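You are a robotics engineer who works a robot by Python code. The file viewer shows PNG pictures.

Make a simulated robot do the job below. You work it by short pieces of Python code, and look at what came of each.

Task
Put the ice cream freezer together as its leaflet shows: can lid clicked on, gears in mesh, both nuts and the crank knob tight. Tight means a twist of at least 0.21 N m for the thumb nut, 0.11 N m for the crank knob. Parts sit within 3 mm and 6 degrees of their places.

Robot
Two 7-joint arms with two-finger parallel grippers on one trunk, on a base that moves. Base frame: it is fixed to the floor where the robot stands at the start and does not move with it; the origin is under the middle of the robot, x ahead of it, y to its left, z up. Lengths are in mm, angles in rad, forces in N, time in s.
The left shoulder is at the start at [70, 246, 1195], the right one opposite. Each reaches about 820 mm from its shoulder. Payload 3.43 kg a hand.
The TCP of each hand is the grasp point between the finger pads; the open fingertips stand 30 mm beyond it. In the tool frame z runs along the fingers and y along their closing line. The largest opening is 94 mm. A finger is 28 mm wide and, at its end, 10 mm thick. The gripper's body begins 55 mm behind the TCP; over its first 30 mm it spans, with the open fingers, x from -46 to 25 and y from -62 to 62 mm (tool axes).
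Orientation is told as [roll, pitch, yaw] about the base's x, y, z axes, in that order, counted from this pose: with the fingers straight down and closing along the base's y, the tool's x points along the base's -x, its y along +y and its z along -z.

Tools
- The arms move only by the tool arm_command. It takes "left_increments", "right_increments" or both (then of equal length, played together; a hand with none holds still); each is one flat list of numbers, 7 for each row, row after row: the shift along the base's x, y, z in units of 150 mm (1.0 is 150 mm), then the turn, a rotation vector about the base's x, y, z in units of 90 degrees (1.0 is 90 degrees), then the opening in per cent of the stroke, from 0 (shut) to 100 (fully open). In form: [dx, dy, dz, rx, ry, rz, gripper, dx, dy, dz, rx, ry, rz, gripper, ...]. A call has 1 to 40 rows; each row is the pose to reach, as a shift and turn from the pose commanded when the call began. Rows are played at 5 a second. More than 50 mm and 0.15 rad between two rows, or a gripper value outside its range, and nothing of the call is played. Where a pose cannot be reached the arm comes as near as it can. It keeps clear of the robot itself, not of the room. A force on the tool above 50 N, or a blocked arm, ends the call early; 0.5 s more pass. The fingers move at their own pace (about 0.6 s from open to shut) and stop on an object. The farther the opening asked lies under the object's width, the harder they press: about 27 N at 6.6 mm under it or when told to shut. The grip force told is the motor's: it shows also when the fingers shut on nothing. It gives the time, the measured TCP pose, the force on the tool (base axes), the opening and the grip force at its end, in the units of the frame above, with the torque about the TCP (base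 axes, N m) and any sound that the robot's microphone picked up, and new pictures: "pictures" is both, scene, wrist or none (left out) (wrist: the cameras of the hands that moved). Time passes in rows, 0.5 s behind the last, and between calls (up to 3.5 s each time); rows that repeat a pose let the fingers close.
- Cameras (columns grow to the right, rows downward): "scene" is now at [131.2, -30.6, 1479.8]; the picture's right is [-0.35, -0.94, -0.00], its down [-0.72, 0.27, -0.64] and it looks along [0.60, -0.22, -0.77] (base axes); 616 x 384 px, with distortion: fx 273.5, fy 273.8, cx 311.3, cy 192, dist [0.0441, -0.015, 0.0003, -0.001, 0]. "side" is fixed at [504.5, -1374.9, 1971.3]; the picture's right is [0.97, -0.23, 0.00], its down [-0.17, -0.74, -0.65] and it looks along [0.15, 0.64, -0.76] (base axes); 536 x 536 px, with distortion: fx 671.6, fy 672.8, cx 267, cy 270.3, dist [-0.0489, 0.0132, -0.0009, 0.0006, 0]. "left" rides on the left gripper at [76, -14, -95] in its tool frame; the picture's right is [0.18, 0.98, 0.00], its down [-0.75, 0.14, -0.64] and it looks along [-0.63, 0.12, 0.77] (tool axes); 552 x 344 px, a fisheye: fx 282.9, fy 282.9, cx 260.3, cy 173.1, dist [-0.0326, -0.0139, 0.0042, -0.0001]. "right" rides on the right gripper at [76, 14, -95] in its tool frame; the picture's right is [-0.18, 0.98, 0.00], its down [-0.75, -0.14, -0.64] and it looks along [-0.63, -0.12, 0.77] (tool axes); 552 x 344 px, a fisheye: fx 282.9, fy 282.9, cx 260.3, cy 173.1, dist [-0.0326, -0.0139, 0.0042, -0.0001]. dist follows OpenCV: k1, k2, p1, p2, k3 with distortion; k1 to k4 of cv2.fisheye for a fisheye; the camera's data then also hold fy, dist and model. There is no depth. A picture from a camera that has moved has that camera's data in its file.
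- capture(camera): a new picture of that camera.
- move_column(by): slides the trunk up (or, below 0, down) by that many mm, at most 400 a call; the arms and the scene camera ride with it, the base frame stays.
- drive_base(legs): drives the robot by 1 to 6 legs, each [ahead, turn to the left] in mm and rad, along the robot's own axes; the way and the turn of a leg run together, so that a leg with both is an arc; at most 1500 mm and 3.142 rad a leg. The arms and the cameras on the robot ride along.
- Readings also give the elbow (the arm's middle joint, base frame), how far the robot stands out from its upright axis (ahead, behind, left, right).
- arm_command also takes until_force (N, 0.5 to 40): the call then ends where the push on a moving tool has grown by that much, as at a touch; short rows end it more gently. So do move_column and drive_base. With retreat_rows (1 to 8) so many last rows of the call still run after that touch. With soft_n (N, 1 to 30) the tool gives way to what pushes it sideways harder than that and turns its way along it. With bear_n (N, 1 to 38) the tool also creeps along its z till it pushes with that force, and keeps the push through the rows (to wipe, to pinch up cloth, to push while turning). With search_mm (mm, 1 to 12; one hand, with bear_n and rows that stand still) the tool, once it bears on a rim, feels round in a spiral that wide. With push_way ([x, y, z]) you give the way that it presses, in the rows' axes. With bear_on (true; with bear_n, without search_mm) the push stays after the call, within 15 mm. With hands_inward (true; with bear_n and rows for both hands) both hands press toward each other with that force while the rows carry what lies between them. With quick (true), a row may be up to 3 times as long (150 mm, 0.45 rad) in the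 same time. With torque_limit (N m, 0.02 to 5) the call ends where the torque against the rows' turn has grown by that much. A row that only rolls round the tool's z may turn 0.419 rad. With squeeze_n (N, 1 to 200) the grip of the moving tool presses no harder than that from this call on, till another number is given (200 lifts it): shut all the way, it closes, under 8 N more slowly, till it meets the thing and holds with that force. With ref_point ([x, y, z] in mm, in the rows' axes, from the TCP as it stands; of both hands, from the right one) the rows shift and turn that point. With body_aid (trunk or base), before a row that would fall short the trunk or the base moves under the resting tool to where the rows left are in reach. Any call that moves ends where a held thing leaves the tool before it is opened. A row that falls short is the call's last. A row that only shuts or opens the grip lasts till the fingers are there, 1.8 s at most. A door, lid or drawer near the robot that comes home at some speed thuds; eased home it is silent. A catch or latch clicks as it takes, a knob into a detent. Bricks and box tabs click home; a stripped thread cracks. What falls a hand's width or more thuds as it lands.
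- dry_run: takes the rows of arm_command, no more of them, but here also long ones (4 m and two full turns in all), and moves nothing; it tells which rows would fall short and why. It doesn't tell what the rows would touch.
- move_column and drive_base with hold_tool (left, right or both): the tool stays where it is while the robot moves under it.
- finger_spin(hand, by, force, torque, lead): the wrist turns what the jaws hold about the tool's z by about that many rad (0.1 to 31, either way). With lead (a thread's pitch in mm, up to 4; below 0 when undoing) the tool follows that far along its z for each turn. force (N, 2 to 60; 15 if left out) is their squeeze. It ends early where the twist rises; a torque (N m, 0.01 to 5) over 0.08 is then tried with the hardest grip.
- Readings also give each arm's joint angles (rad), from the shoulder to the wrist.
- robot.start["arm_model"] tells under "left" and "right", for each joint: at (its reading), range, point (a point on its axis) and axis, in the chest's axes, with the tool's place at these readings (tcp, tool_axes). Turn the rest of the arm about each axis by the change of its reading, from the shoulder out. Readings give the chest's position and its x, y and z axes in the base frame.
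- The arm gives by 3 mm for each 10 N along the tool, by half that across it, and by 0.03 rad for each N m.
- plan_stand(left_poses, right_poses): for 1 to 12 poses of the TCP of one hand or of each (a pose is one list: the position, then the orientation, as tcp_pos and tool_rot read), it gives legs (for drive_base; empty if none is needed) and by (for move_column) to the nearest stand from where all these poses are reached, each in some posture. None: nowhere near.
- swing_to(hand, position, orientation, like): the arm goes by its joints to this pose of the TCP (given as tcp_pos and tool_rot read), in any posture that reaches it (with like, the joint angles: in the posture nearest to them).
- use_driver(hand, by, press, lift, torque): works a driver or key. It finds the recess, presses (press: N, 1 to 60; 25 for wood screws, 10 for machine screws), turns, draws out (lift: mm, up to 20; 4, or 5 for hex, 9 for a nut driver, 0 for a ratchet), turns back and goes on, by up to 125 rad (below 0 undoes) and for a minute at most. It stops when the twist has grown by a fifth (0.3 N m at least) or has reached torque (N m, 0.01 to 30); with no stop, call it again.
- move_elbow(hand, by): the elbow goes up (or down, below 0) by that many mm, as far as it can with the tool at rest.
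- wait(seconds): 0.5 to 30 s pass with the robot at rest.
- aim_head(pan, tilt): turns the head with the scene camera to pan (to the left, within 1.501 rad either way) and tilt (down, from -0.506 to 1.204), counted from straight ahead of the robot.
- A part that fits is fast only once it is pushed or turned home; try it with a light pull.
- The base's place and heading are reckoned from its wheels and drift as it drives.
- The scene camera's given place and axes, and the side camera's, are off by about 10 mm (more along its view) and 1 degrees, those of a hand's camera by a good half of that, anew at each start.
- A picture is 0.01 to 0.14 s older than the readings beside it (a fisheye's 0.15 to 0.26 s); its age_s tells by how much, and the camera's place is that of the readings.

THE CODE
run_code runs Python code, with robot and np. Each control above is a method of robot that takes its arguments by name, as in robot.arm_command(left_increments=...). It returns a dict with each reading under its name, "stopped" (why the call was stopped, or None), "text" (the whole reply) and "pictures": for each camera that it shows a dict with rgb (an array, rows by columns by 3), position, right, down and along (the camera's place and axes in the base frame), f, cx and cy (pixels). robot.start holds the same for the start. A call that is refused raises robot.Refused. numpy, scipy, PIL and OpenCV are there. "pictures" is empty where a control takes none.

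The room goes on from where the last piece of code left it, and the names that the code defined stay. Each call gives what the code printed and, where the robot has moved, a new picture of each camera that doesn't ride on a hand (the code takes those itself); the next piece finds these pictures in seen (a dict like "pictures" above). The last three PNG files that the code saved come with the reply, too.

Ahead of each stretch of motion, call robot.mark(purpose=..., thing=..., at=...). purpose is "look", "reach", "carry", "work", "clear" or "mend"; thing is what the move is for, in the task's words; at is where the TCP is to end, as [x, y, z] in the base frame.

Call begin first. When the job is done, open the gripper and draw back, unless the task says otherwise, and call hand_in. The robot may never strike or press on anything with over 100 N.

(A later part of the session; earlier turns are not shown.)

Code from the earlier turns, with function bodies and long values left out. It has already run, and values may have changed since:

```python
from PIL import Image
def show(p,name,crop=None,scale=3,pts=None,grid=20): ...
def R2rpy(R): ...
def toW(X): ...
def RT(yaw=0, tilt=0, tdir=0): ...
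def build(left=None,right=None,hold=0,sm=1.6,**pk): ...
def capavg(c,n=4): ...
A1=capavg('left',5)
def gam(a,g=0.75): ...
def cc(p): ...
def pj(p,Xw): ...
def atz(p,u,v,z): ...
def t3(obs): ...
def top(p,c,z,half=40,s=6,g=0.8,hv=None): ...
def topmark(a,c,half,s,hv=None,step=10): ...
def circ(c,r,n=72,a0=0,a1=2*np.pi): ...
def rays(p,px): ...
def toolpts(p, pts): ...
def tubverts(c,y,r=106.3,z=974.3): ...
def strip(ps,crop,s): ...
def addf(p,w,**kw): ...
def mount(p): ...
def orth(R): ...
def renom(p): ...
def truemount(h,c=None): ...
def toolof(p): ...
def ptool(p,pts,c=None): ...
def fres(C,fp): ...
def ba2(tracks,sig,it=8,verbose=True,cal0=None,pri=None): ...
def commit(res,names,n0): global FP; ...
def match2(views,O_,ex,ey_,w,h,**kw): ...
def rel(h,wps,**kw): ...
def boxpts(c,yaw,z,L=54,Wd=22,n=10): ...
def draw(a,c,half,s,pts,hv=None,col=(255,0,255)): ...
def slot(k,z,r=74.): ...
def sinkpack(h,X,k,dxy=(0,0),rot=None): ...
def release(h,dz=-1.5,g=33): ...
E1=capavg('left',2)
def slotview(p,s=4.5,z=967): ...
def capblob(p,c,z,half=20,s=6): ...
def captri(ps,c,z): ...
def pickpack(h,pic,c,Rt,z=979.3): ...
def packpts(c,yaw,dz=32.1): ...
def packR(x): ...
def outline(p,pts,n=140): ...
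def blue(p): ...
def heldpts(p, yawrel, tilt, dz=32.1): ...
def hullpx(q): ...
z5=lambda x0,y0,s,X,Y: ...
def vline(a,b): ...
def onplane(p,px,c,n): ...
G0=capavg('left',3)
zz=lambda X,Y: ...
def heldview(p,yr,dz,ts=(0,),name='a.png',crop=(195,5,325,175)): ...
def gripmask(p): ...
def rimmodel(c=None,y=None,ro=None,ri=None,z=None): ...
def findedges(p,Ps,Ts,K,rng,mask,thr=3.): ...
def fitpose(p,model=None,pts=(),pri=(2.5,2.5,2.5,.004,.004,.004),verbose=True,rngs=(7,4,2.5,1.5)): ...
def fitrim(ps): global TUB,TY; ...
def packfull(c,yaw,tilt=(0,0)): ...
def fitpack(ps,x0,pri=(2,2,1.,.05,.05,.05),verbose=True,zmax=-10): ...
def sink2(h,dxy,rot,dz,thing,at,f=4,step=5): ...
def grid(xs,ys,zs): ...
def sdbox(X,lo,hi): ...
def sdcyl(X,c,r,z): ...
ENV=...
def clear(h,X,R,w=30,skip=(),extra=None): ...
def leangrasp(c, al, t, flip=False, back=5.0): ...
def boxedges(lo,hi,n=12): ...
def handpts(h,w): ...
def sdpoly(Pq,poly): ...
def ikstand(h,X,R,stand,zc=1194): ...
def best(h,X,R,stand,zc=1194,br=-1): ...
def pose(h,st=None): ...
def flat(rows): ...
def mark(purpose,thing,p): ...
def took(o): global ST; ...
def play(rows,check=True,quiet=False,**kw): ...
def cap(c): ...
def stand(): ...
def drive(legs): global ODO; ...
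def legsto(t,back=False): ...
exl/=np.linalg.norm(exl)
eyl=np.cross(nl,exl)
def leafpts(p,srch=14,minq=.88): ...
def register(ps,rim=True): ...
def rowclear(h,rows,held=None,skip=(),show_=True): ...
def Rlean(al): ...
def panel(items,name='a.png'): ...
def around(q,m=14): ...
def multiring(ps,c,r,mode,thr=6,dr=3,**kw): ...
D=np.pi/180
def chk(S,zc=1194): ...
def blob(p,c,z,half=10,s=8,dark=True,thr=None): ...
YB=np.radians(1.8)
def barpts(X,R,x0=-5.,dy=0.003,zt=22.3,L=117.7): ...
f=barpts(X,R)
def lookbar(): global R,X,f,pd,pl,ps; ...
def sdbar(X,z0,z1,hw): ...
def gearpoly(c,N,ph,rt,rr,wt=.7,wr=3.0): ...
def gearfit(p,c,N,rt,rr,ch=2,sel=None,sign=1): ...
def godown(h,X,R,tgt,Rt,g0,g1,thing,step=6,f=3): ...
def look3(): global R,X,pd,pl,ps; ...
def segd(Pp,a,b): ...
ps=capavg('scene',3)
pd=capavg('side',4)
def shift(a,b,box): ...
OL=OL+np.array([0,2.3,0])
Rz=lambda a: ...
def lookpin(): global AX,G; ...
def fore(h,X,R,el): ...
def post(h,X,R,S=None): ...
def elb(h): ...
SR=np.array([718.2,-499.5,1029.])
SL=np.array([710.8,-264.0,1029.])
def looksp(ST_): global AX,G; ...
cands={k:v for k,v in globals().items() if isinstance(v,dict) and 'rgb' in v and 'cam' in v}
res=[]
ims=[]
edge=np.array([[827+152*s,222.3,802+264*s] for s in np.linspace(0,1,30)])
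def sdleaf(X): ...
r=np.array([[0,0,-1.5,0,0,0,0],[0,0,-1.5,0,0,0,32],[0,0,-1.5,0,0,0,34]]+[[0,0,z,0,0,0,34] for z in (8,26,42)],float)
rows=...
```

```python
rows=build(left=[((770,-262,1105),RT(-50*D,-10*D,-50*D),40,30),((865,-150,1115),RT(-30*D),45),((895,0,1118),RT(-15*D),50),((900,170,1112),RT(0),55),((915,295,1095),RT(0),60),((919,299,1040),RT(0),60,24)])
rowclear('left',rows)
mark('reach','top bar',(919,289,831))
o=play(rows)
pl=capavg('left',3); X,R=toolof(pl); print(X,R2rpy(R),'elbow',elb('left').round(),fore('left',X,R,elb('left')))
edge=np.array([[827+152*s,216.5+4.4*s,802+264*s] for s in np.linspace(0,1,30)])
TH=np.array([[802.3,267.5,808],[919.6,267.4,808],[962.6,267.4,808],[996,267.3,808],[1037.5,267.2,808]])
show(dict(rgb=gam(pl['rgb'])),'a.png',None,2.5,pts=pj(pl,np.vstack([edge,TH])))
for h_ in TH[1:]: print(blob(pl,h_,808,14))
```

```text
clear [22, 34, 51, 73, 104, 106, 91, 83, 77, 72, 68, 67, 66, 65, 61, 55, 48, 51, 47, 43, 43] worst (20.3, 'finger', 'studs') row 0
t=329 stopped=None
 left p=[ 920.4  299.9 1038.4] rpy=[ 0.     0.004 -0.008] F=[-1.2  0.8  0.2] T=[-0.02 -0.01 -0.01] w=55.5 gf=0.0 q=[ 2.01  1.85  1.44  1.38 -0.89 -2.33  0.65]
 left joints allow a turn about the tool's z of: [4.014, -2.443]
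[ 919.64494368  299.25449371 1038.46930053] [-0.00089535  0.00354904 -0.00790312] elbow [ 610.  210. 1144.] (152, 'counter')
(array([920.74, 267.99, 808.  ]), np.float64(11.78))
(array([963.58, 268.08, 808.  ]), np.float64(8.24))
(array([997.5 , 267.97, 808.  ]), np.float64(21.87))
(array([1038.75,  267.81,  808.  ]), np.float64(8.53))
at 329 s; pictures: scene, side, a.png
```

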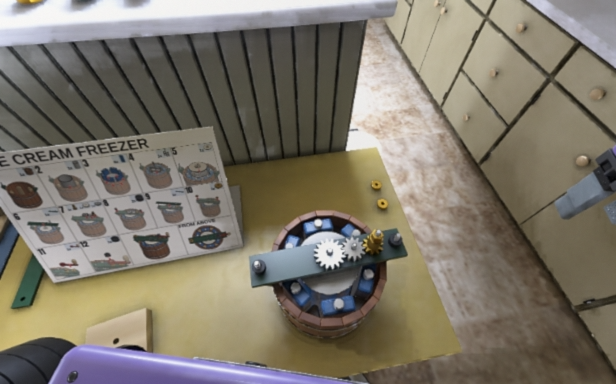

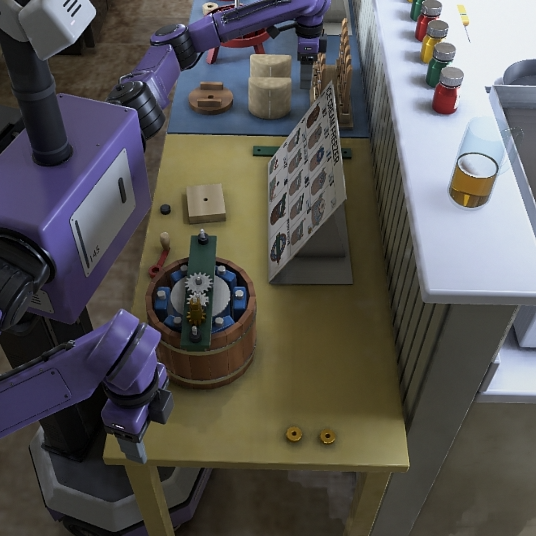

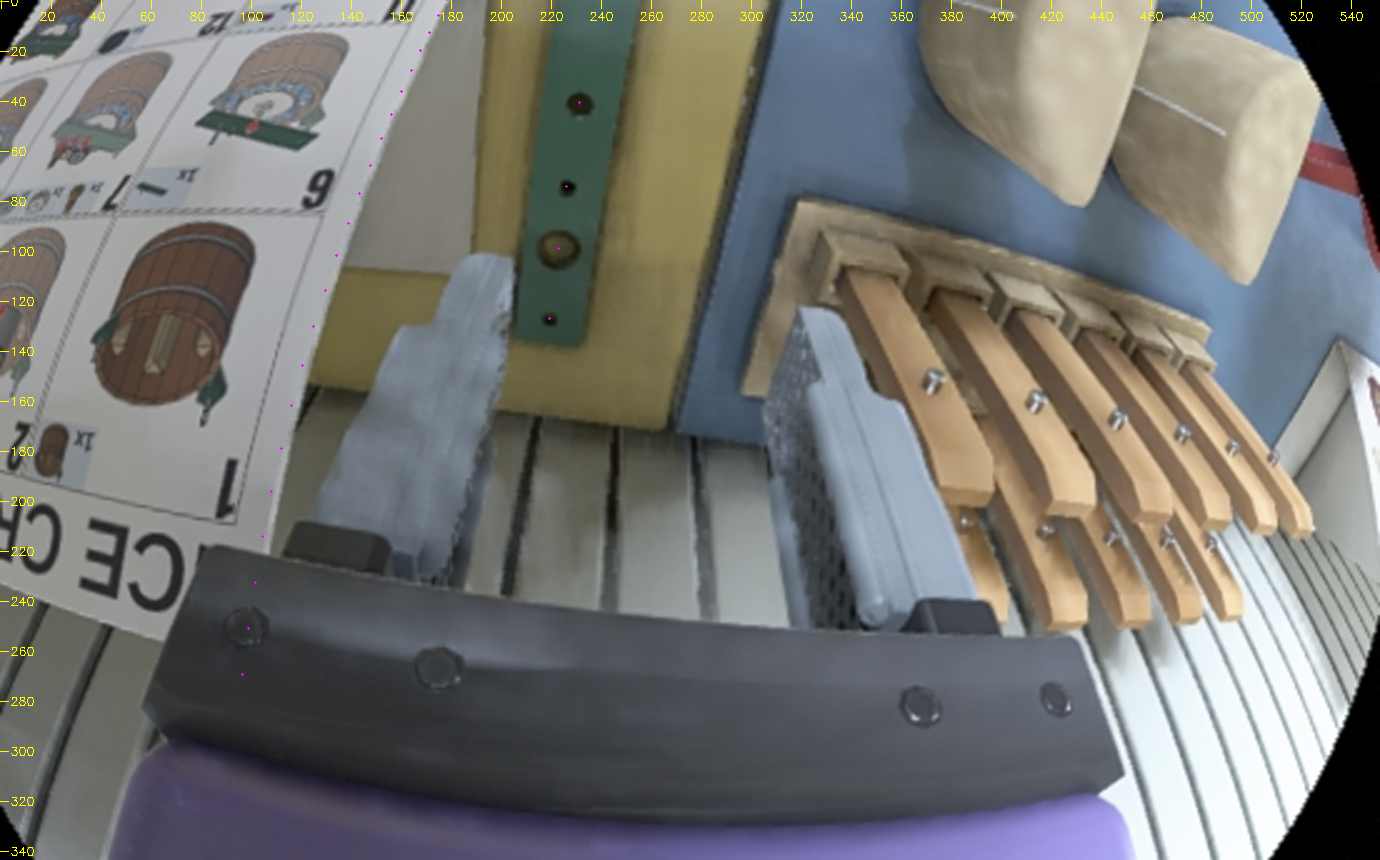

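```python
P_tb0=pl
rows=build(left=[((919.5,299,930),RT(-.002),62),((918.5,294,885),None,80,24),((918,288.5,858),None,90,16)])
rowclear('left',rows)
mark('reach','top bar',(918,288,831))
o=play(rows)
pl=capavg('left',3); X,R=toolof(pl); print(X,R2rpy(R),'elbow',elb('left').round(),fore('left',X,R,elb('left')))
show(dict(rgb=gam(pl['rgb'])),'a.png',None,2.5,pts=pj(pl,np.vstack([edge,TH])))
hs=[blob(pl,h_,808,14) for h_ in TH[1:4]]; print(hs)
```

```text
clear [41, 35, 31, 29, 23, 17, 12, 11] worst (10.8, 'body', 'leaflet') row 7
t=331 stopped=None
 left p=[916.7 287.6 858.2] rpy=[0.    0.001 0.003] F=[-0.4  0.2 -0.5] T=[-0.    0.01  0.01] w=84.4 gf=0.1 q=[ 2.04  1.89  0.92  1.37 -1.2  -1.61  0.32]
 left joints allow a turn about the tool's z of: [3.316, -2.618]
[916.39731047 287.39871663 857.864318  ] [0.00028907 0.00036664 0.0028076 ] elbow [ 599.  207. 1125.] (81, 'leaflet')
[(array([920.46, 267.97, 808.  ]), np.float64(12.7)), (array([962.8 , 268.04, 808.  ]), np.float64(8.8)), (array([997.13, 267.94, 808.  ]), np.float64(20.9))]
at 331 s; pictures: scene, side, a.png
```

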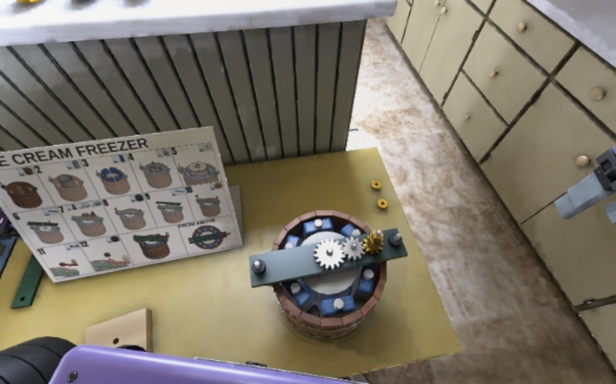

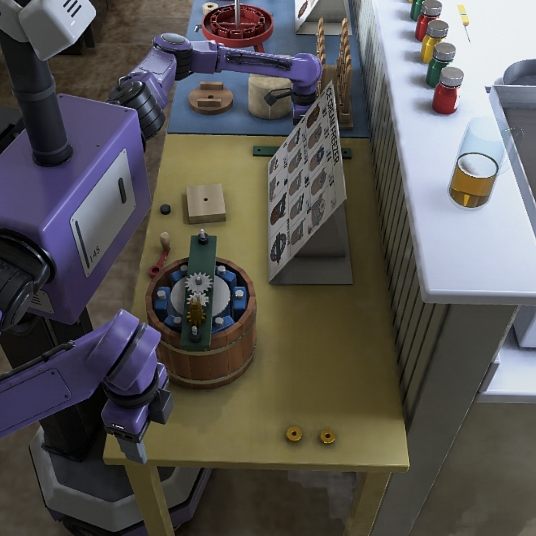

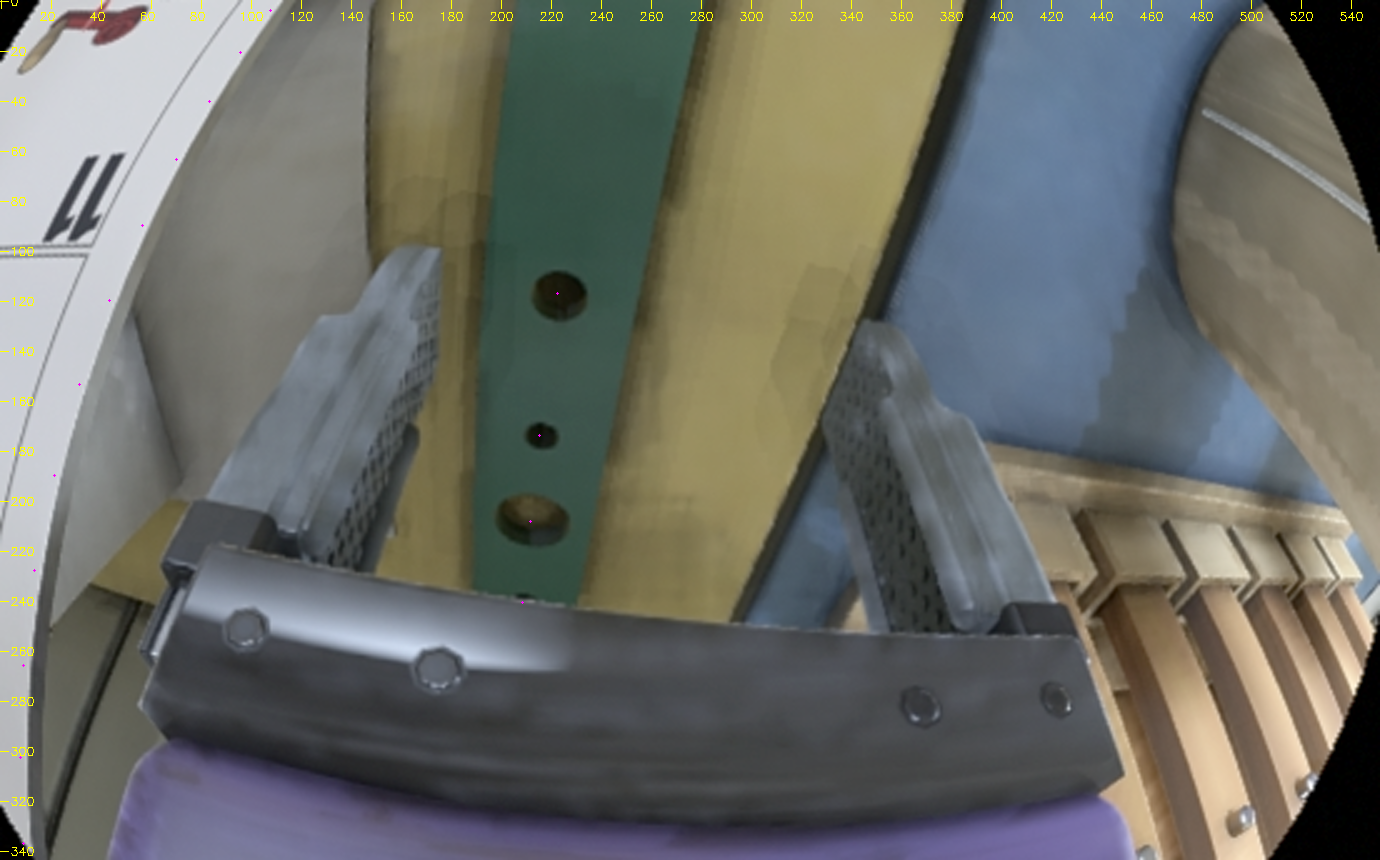

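```python
o=godown('left',X,R,(919.3,287.2,831.3),RT(0),90,90,'top bar',step=5)
r=np.zeros((9,7)); r[:,6]=[80,72,64,56,48,41,0,0,0]
o=play({'left':r},check=False)
pl=capavg('left',4); X,R=toolof(pl); P_tb=pl; print(X,R2rpy(R))
show(dict(rgb=gam(pl['rgb'])),'a.png',None,2.5)
hs=[blob(pl,(h_[0],X[1],808),808,14) for h_ in TH[1:3]]; print(hs)
c=(925,X[1]); a=top(pl,c,808,85,6,hv=30); topmark(a,c,85,6,hv=30); Image.fromarray(a).save('b.png')
```

```text
move [  2.9  -0.2 -26.6] [-0.    -0.    -0.003]
t=333 stopped=None
 left p=[920.2 288.2 831.4] rpy=[0.    0.001 0.003] F=[-0.2 -0.3  0.5] T=[0.   0.02 0.02] w=84.4 gf=0.0 q=[ 2.04  1.84  0.81  1.32 -1.19 -1.48  0.26]
 left joints allow a turn about the tool's z of: [3.316, -2.793]
t=335 stopped=None
 left p=[920.6 287.  830.1] rpy=[-0.001 -0.008  0.002] F=[-0.9 -0.   2. ] T=[ 0.01 -0.07 -0.02] w=36.0 gf=27.7 q=[ 2.04  1.85  0.82  1.32 -1.19 -1.48  0.26]
 left joints allow a turn about the tool's z of: [3.316, -2.793] | left_mean force: [0.04, -0.01, 0.39] | right_mean force: [0.05, 0.12, 0.19]
[920.35311543 286.64574655 830.75656894] [-0.00160226 -0.00820147  0.00309164]
[(array([920.13, 286.23, 808.  ]), np.float64(11.97)), (array([962.36, 286.29, 808.  ]), np.float64(8.81))]
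at 335 s; pictures: scene, side, a.png, b.png
```

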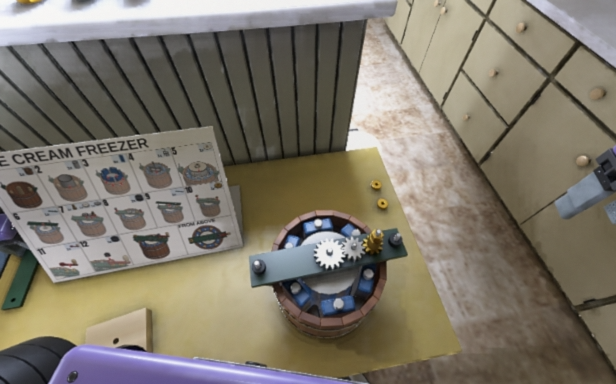

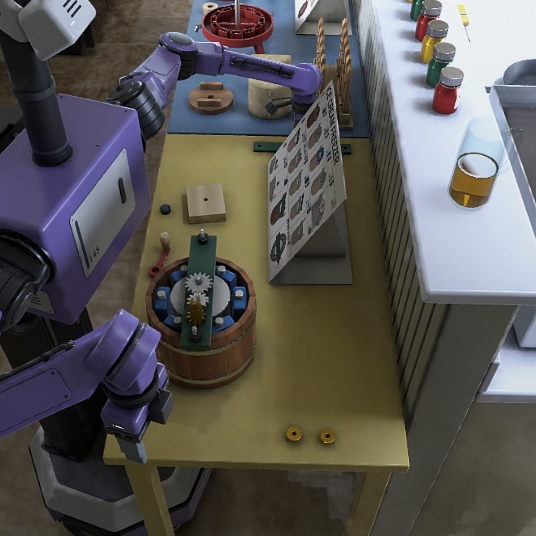

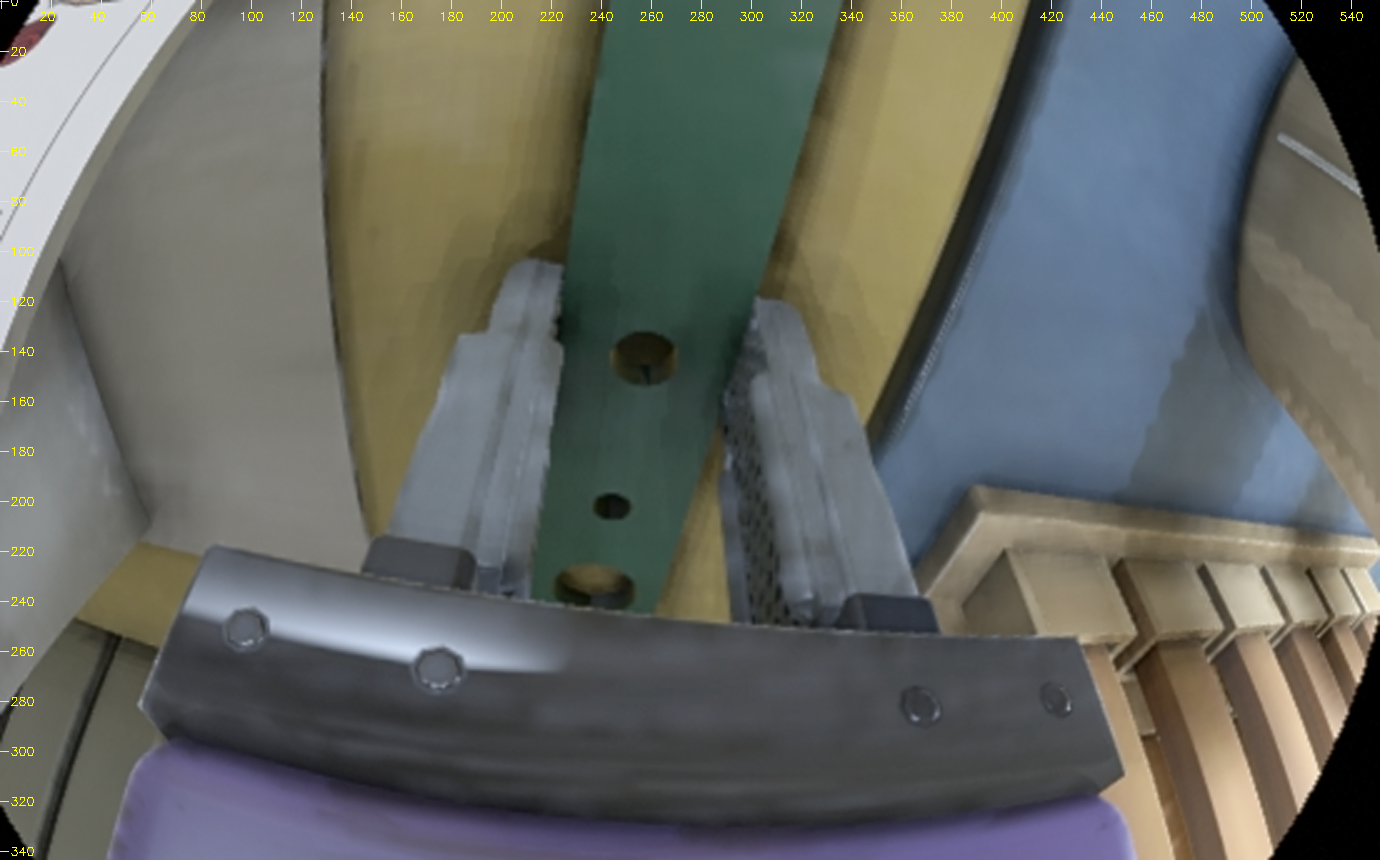

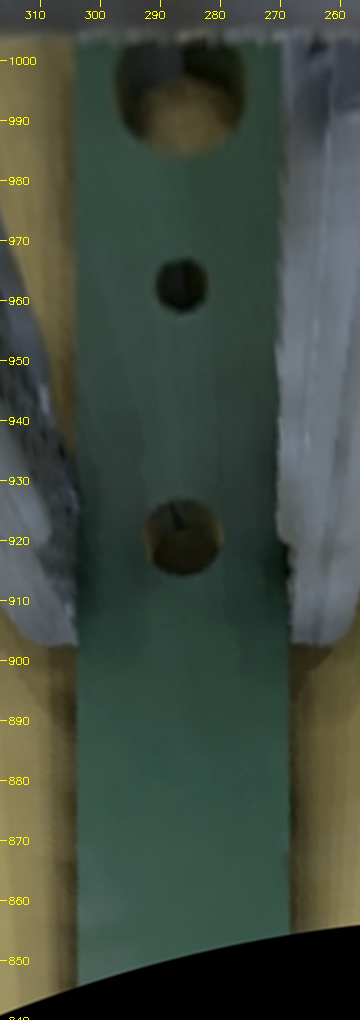

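```python
Rgrasp=R.copy(); TB=R.T@(np.array([920.9,286.2,806.8])-X); TM=R.T@Rz(.0015); print(TB)
Rp=Rz(YB-np.pi/2)@TM.T
tg=np.array([714.5+2.2,-381.75,1077])-Rp@TB; print(tg)
held=np.array([TB+TM@[x,y,z] for x in np.linspace(-134,134,28) for y in (-18,18) for z in (0,-8)])
rows=build(left=[(X+[0,3,35],None,0,18),((920,296,960),None,0,36),((915,296,1090),None,0),((900,215,1135),RT(-8*D),0),((890,0,1135),RT(-35*D),0),((860,-190,1130),RT(-62*D),0),((790,-340,1122),Rp,0),(tg+[0,0,14],Rp,0,24),(tg,Rp,0,9)])
rowclear('left',rows,held=held,skip=(('finger','table'),('held','table')))
play(rows,check='only');
```

```text
[-0.34900869 -0.40904406 23.96092327]
[ 717.12918898 -381.1900272  1100.95656894]
clear [20, 21, 22, 24, 26, 31, 45, 57, 41, 18, 32, 36, 36, 36, 36, 36, 35, 34, 39, 68, 100, 125, 107, 91, 63, 43, 29, 24, 22, 17, 16] worst (15.5, 'held', 'pins') row 30
31 every row is in reach
at 335 s; pictures: scene, side
```

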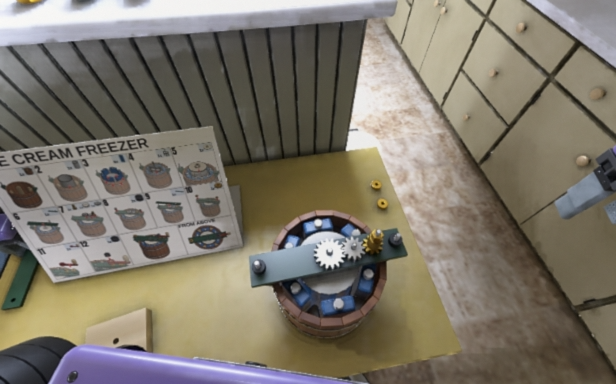

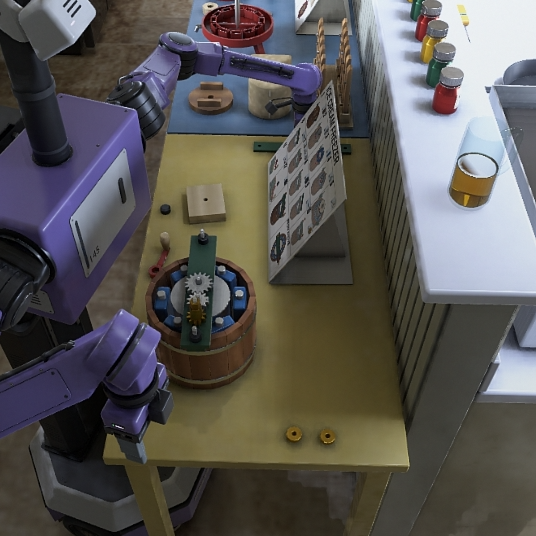

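```python
rows=build(left=[(X+[0,3,35],None,0,18),((920,298,960),None,0,36),((912,298,1120),None,0),((895,220,1148),RT(-8*D),0),((888,0,1145),RT(-35*D),0),((860,-190,1135),RT(-62*D),0),((790,-340,1124),Rp,0),(tg+[0,0,14],Rp,0,24),(tg,Rp,0,9)])
rowclear('left',rows,held=held,skip=(('finger','table'),('held','table')))
mark('carry','top bar',tg-[0,0,58])
o=play(rows)
def looktb():
    global f
    look3()
    f=lambda x,y,z=0: X+R@(TB+TM@np.array([x,y,z]))
    print('holes L',f(-117.7,0).round(1),'C',f(0,0).round(1),'big',f(76.8,0).round(1),'R',f(117.7,0).round(1))
    pp=np.vstack([circ(f(-117.7,0),4.6,16),circ(f(0,0),6.3,16),circ(f(42.8,0),4.4,16),circ(f(76.8,0),11,24),circ(f(117.7,0),4.6,16),[f(x,y) for x in np.arange(-134,135,6) for y in (-18,18)],[f(x,y) for x in (-134,134) for y in np.arange(-18,19,4)]])
    it=[]
    for q,c,hw,hh,s in ((ps,f(-117.7,0),18,25,12),(ps,f(97,0),25,25,12),(pd,f(90,0),16,30,10)):
        c=pj(q,c)[0].round().astype(int); it.append((q,(c[0]-hw,c[1]-hh,c[0]+hw,c[1]+hh),s,pj(q,pp)))
    panel(it,'a.png')
    show(dict(rgb=gam(pl['rgb'])),'b.png',(130,0,400,260),4,pts=pj(pl,np.vstack([pp,rimmodel()[0]])))
looktb()
```

```text
clear [20, 21, 22, 25, 28, 34, 49, 59, 56, 42, 44, 49, 48, 48, 47, 46, 45, 43, 44, 64, 96, 127, 113, 95, 67, 46, 30, 24, 22, 17, 16] worst (15.5, 'held', 'pins') row 30
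t=342 stopped=None
 left p=[ 716.6 -380.7 1102.4] rpy=[ 0.002 -0.004 -1.54 ] F=[ 1.6 -0.8 -1.6] T=[-0.02  0.    0.  ] w=36.0 gf=26.8 q=[ 1.66  0.36  1.88  2.13 -0.48 -2.28  1.4 ]
 left joints allow a turn about the tool's z of: [4.887, -2.793]
scene 193 n 131 med 0.17 extra [-0.4  0.3  0.8] [ 0.0014  0.0006 -0.0008] 
left 192 n 88 med 0.1 extra [-1.6  0.5 -1. ] [-0.0004  0.     -0.0021] tool [ 714.3 -380.7 1103.5] shift [-1.7 -0.1  1. ] [ 0.003 -0.002 -1.541]
holes L [ 710.6 -263.5 1080.2] C [ 714.  -381.2 1079.5] big [ 716.2 -457.9 1079.1] R [ 717.4 -498.8 1078.8]
at 342 s; pictures: scene, side, a.png, b.png
```

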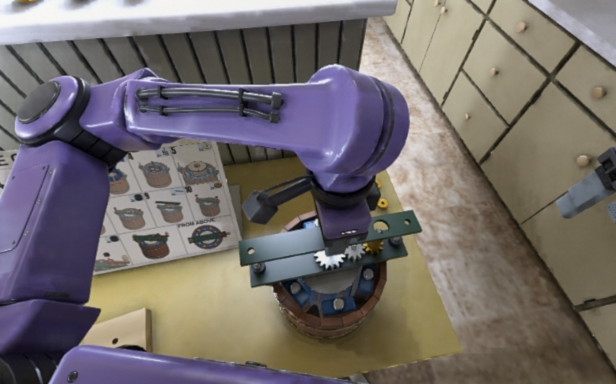

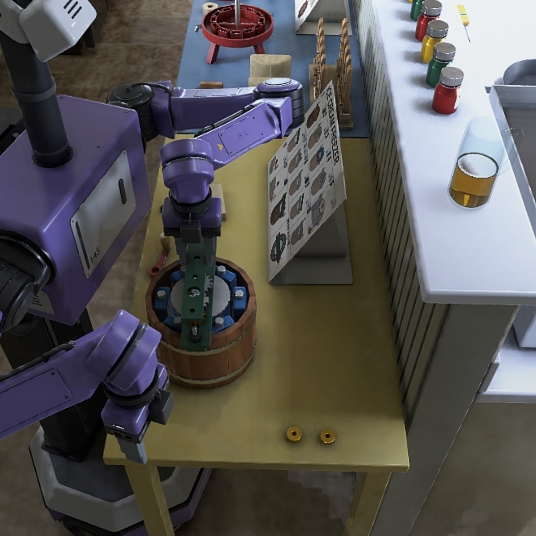

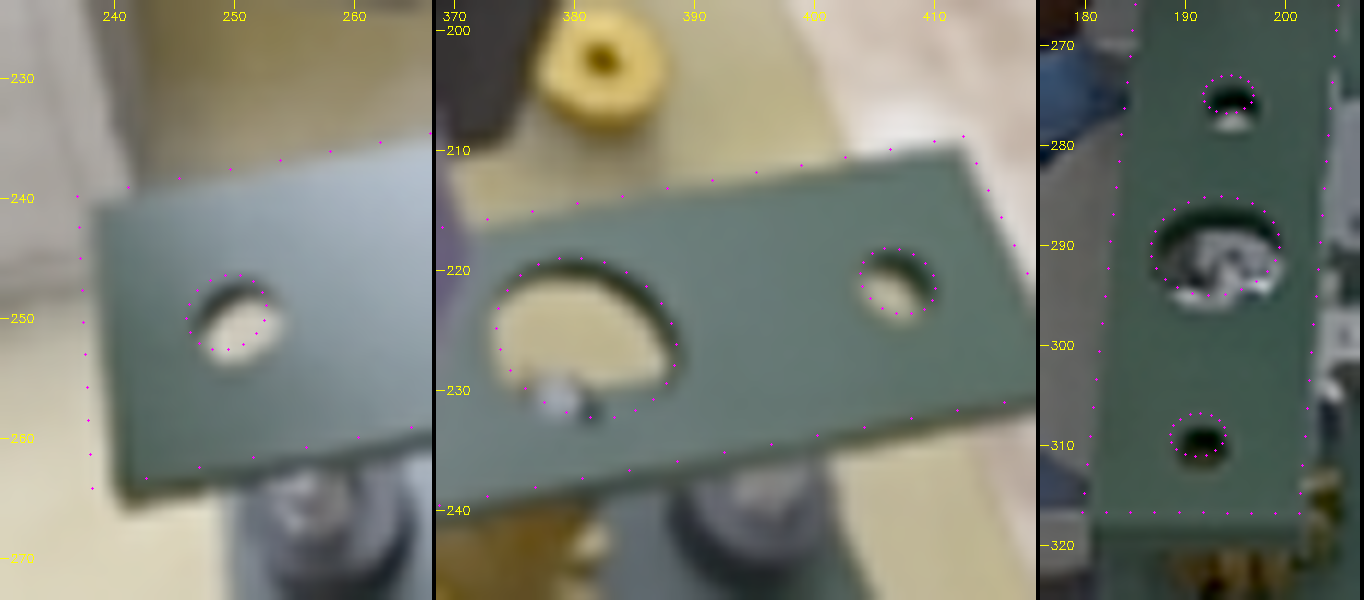

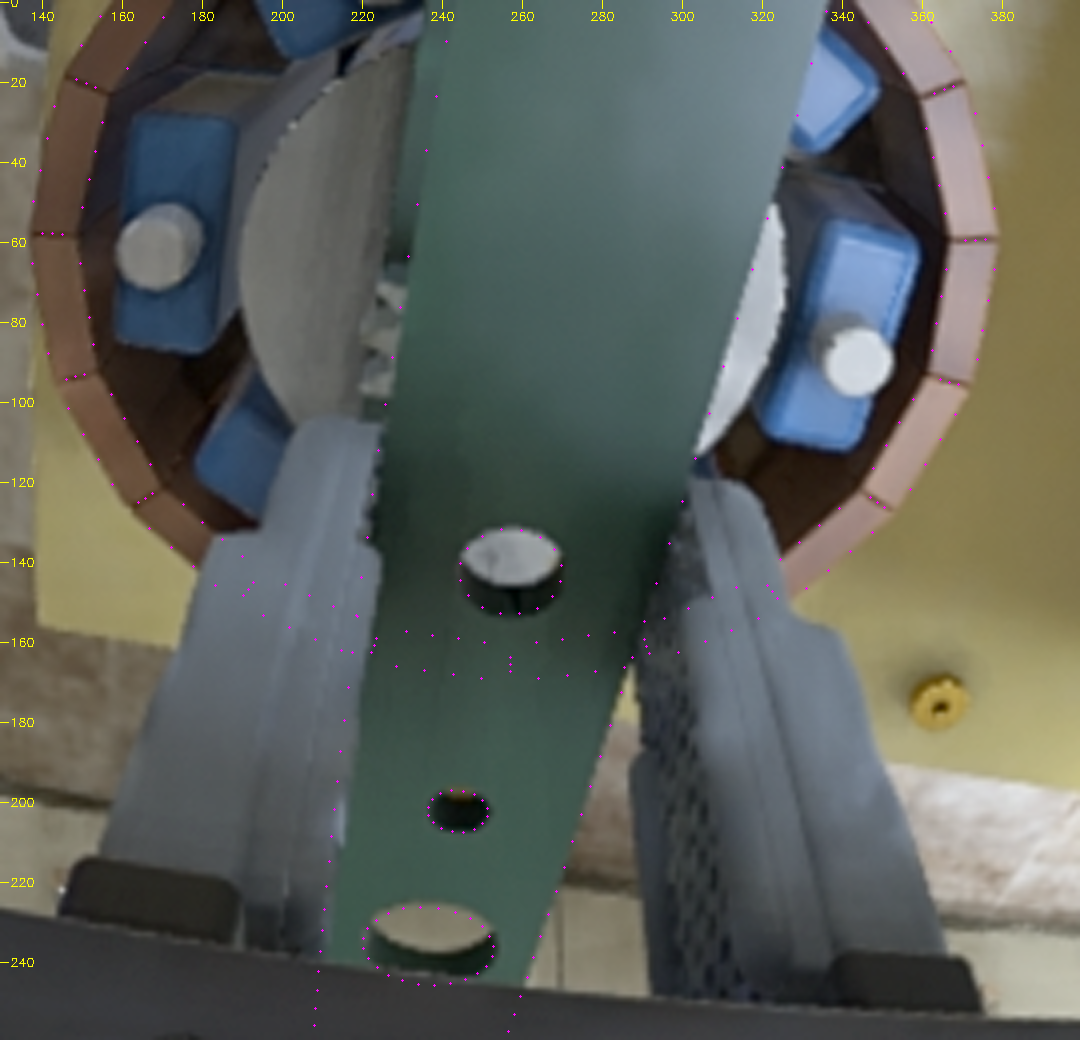

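```python
mark('carry','top bar',tg-[0,0,58])
zs=[-4,-9,-14,-18,-21,-24,-27,-30]
o=play({'left':np.array([[0.6,-0.4,z,0,0,0,0] for z in zs],float)},until_force=2.5)
looktb()
```

```text
t=344 stopped=None
 left p=[ 715.6 -382.3 1071.6] rpy=[ 0.003 -0.004 -1.538] F=[ 0.1  0.1 -2.3] T=[ 0.   -0.01 -0.01] w=36.0 gf=27.5 q=[ 1.57  0.37  1.86  2.16 -0.59 -2.27  1.4 ]
 left joints allow a turn about the tool's z of: [4.887, -2.967]
scene 196 n 134 med 0.19 extra [-0.   0.2  0.6] [ 0.0015  0.0009 -0.0004] 
left 195 n 85 med 0.09 extra [-1.3  0.3 -2.7] [-0.0003  0.0003 -0.0044] tool [ 714.  -381.  1073.9] shift [-1.6  1.3  2.2] [ 0.005 -0.003 -1.541]
holes L [ 710.4 -263.8 1050.5] C [ 713.8 -381.4 1049.9] big [ 715.9 -458.2 1049.5] R [ 717.1 -499.1 1049.3]
at 344 s; pictures: scene, side, a.png, b.png
```

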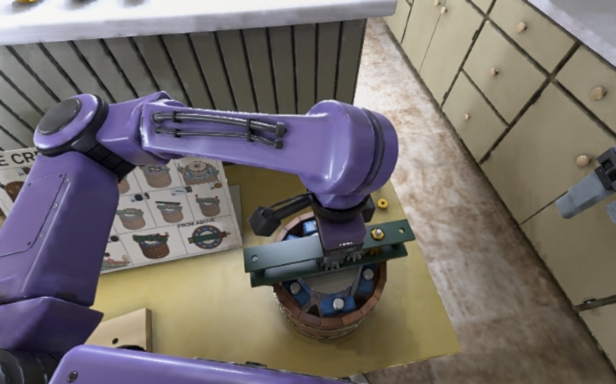

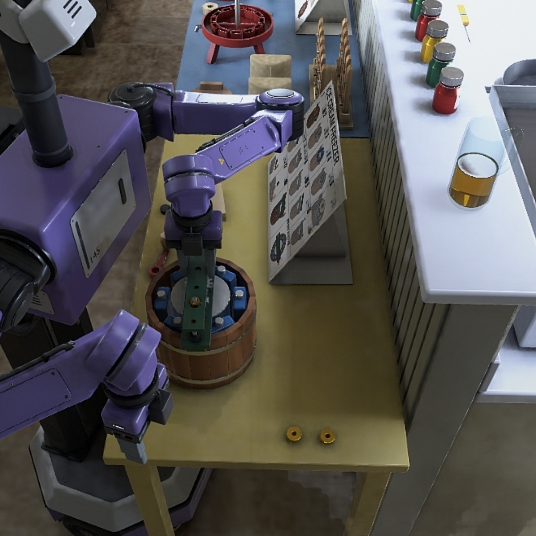

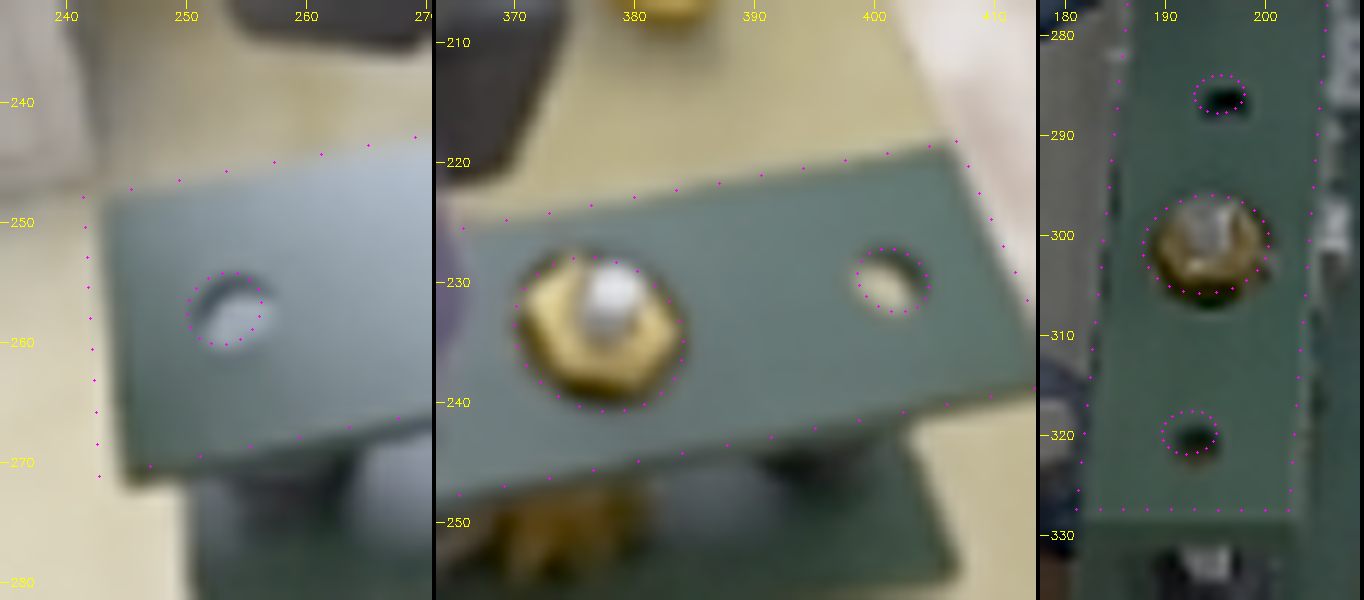

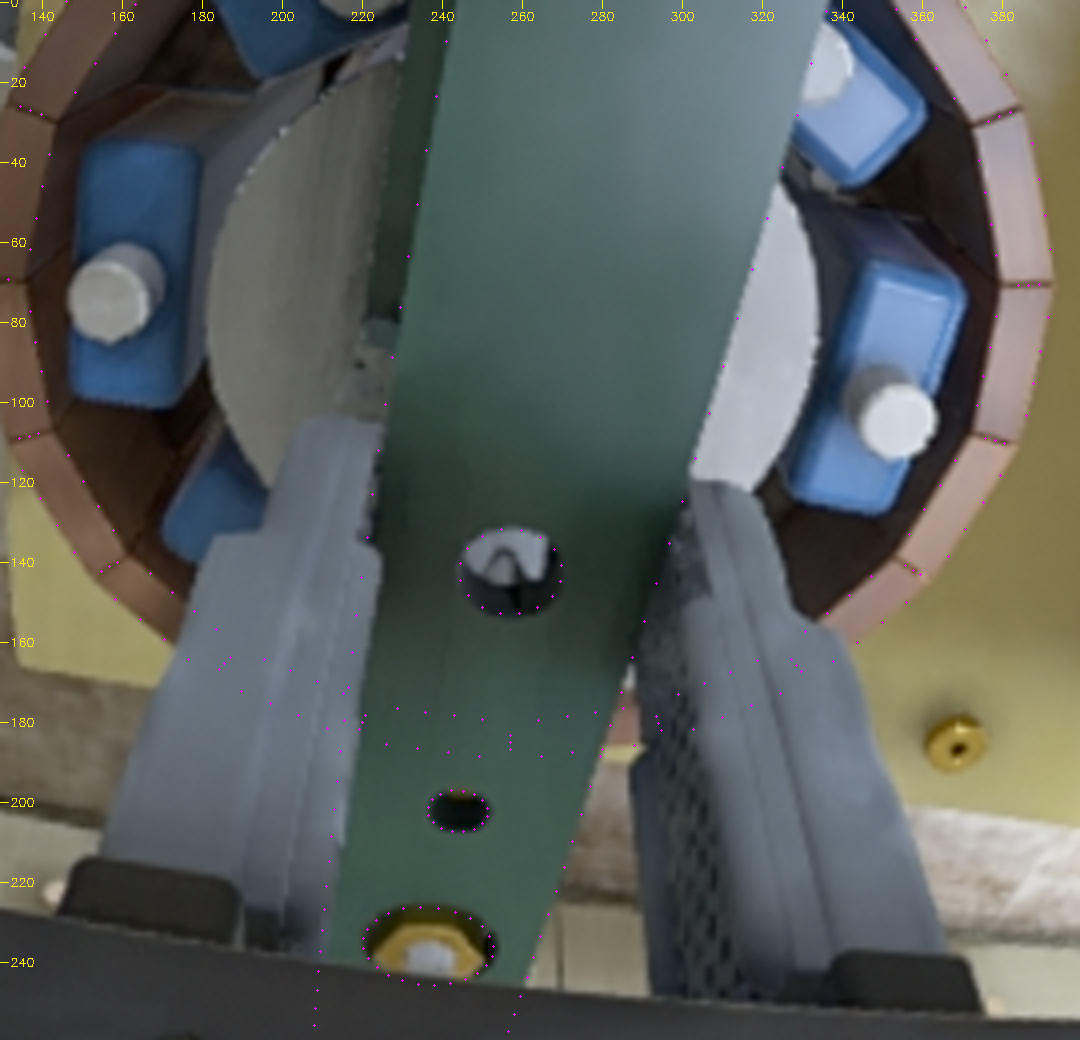

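```python
print('R hole',t3([(ps,401.2,230.1),(pd,192.7,320.6)]))
print('big hole',t3([(ps,377.3,234.2),(pd,194.5,301.8)]))
print('hex',t3([(ps,376.9,233.3),(pd,194.6,300.8)]), 'post top',t3([(ps,378.4,230.1),(pd,194.2,297.7)]))
for z in (1047,1048.5): print('L hole',atz(ps,253.7,257.6,z).round(1))
ims=[]
for c,z,rr in (((710.8,-264),1048,4.6),((717.3,-458.4),1047.5,11),((718.2,-499.5),1047.3,4.6)):
    a=top(ps,c,z,24,10); topmark(a,c,24,10); draw(a,c,24,10,circ((*c,z),rr,24)); ims.append(a)
Image.fromarray(np.hstack(ims)).save('a.png')
```

```text
R hole (array([ 717.6, -499.3, 1047.1]), [0.1, 0.1])
big hole (array([ 716.6, -459.1, 1048.1]), [0.1, 0.1])
hex (array([ 717.1, -458.3, 1050.1]), [0.2, 0.2]) post top (array([ 717.6, -459. , 1059.9]), [0.5, 0.5])
L hole [ 711. -264. 1047.]
L hole [ 710.5 -264.2 1048.5]
at 344 s; pictures: a.png
```

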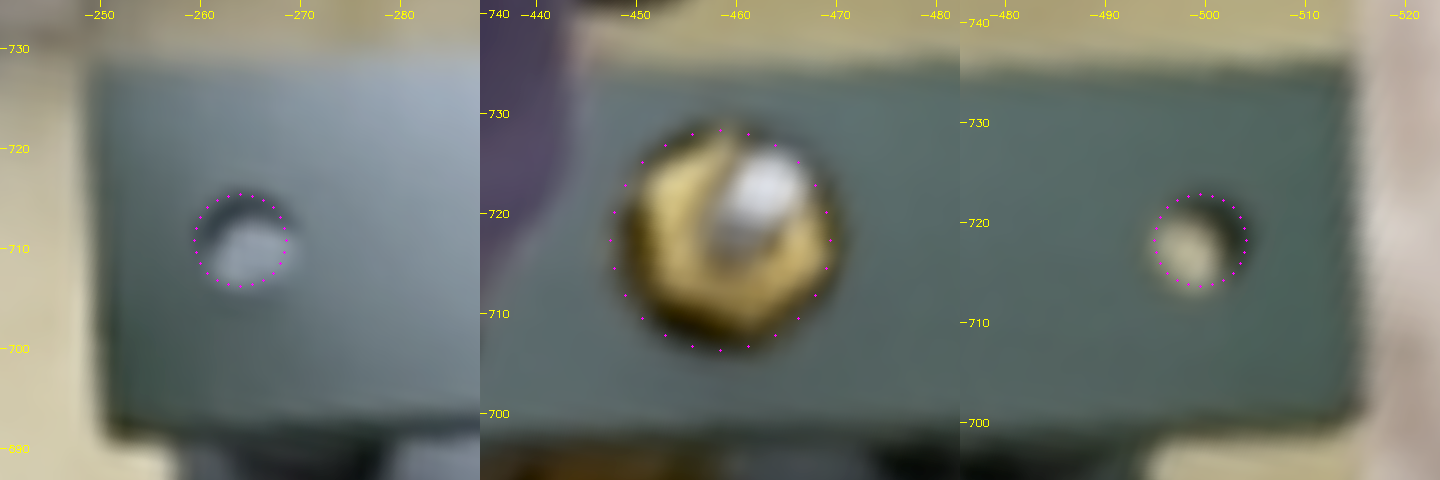

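```python
mark('carry','top bar',tg-[0,0,58])
zs=[-2,-4,-6,-8,-10,-12,-14,-16,-18,-20,-23,-26,-29,-32,-34]
o=play({'left':np.array([[0.35,0.2,z,0,0,0,0] for z in zs],float)},until_force=3)
looktb()
```

```text
t=347 stopped=stopped in row 14 (left hand): the force on the tool changed by as much as was asked; the commanded pose now lies on the row's line, as far along as the tool got
 left p=[ 717.5 -382.5 1046.7] rpy=[-0.002 -0.003 -1.536] F=[-0.5  0.8 -2. ] T=[-0.02 -0.01 -0.01] w=36.0 gf=27.2 q=[ 1.5   0.37  1.84  2.18 -0.67 -2.27  1.39]
 left joints allow a turn about the tool's z of: [4.712, -2.967] | stopped in row 14 (left hand): the force on the tool changed by as much as was asked; the commanded pose now lies on the row's line, as far along as the tool got
scene 199 n 129 med 0.21 extra [-0.1 -0.1  0.6] [0.0013 0.0008 0.0004] 
left 198 n 92 med 0.1 extra [-2.  -1.2 -0.5] [-0.0004  0.0009 -0.0018] tool [ 715.1 -381.5 1046.3] shift [-2.4  0.8 -0.5] [-1.000e-03 -2.000e-03 -1.538e+00]
holes L [ 711.  -264.3 1023. ] C [ 714.7 -381.9 1022.3] big [ 717.1 -458.7 1021.8] R [ 718.4 -499.5 1021.6]
at 347 s; pictures: scene, side, a.png, b.png
```

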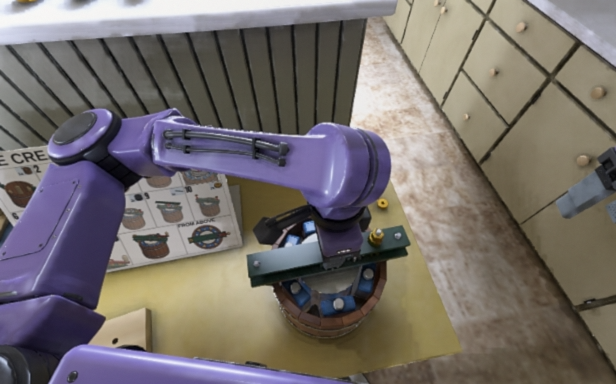

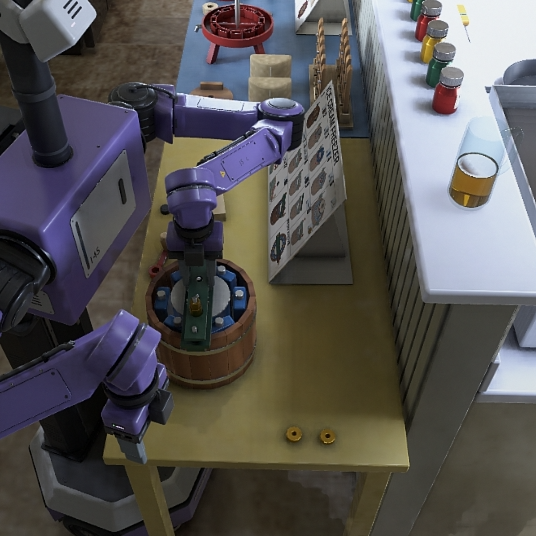

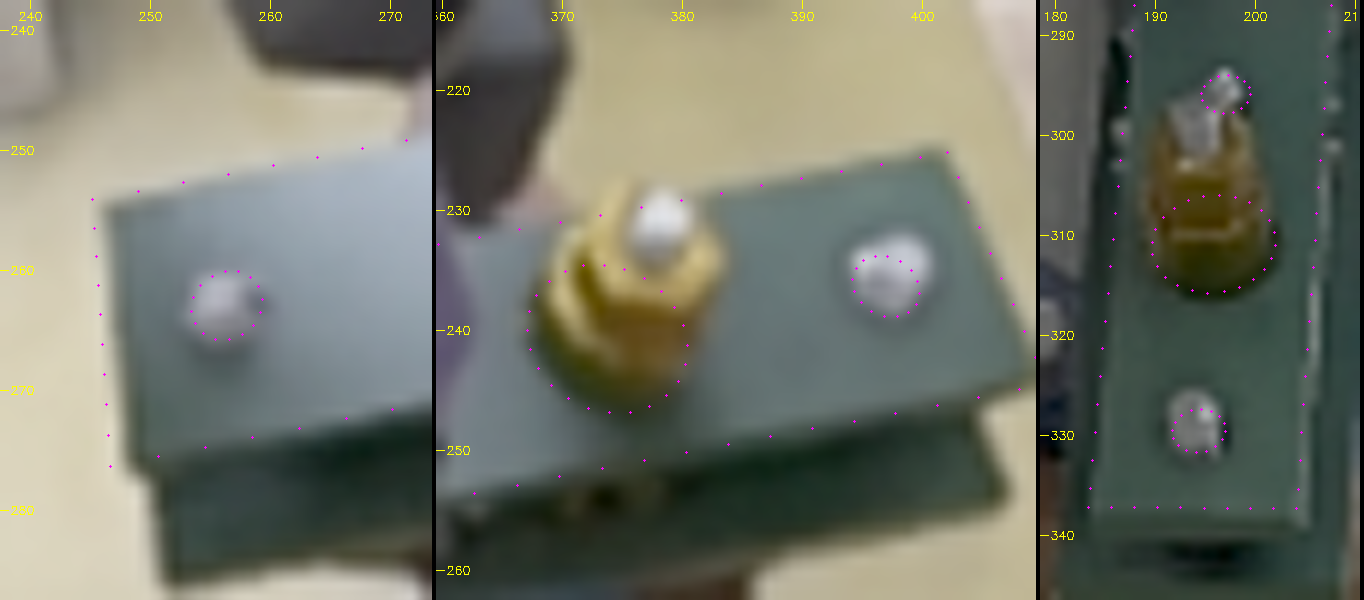

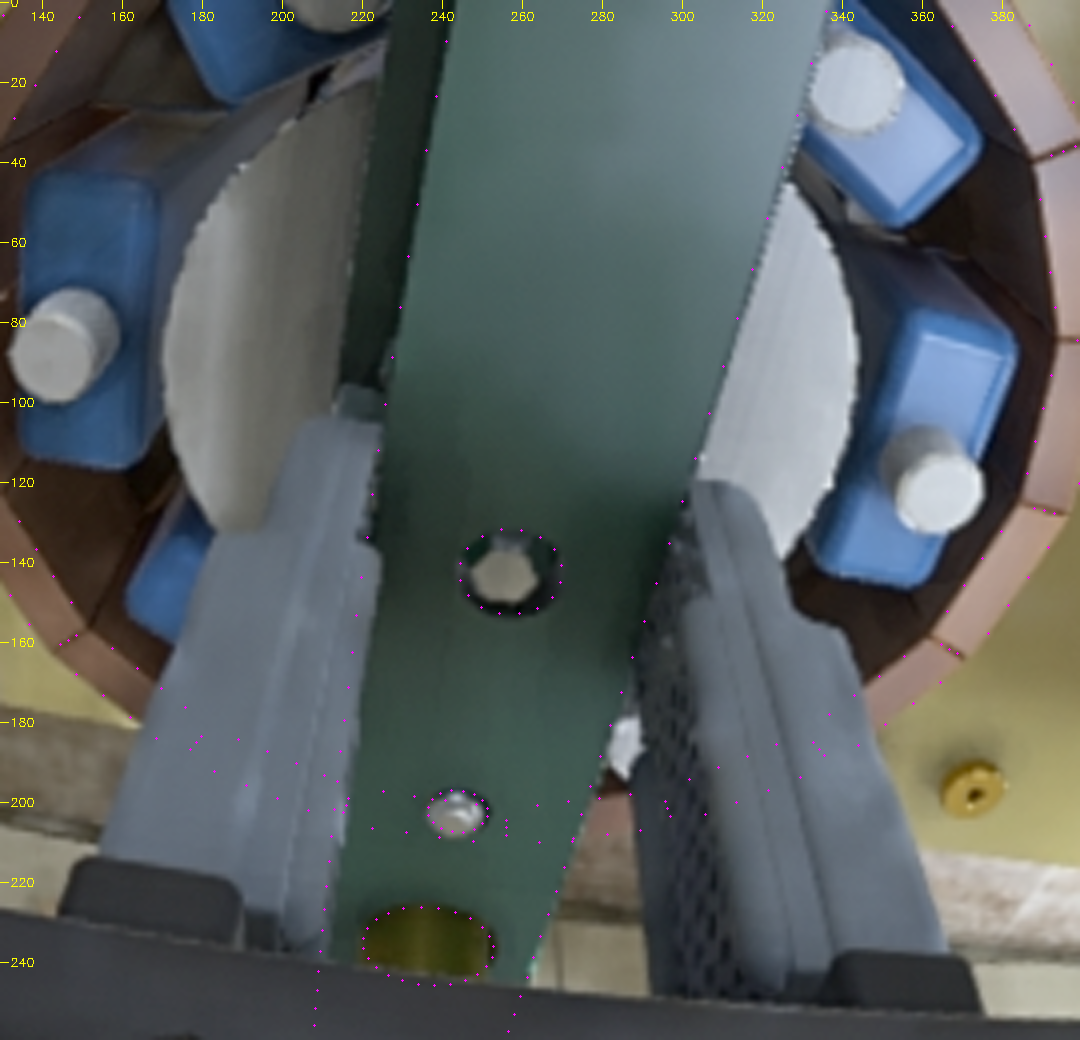

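```python
mark('work','top bar',tg-[0,0,58])
o=play({'left':np.array([[0,0,z,0,0,0,0] for z in (-2,-4,-5.5,-6.5,-6.5,-6.5)],float)},until_force=12)
looktb()
```

```text
t=349 stopped=stopped in row 5 (left hand): the force on the tool changed by as much as was asked; the commanded pose now lies on the row's line, as far along as the tool got
 left p=[ 717.  -380.7 1046.4] rpy=[ 0.002 -0.004 -1.536] F=[-2.5  0.7  0.5] T=[-0.03  0.11 -0.03] w=36.0 gf=26.7 q=[ 1.5   0.37  1.83  2.18 -0.68 -2.26  1.38]
 left joints allow a turn about the tool's z of: [4.712, -2.967] | stopped in row 5 (left hand): the force on the tool changed by as much as was asked; the commanded pose now lies on the row's line, as far along as the tool got
scene 202 n 128 med 0.19 extra [0.1 0.  0.6] [ 0.0013  0.0009 -0.0001] 
left 201 n 93 med 0.09 extra [-2.  -0.3  0.4] [ 0.0003  0.0018 -0.0016] tool [ 714.8 -381.4 1045.3] shift [-2.1 -0.5 -0.5] [ 1.000e-03 -4.000e-03 -1.537e+00]
holes L [ 710.7 -264.2 1021.9] C [ 714.4 -381.9 1021.4] big [ 716.9 -458.6 1021. ] R [ 718.2 -499.5 1020.9]
at 349 s; pictures: scene, side, a.png, b.png
```

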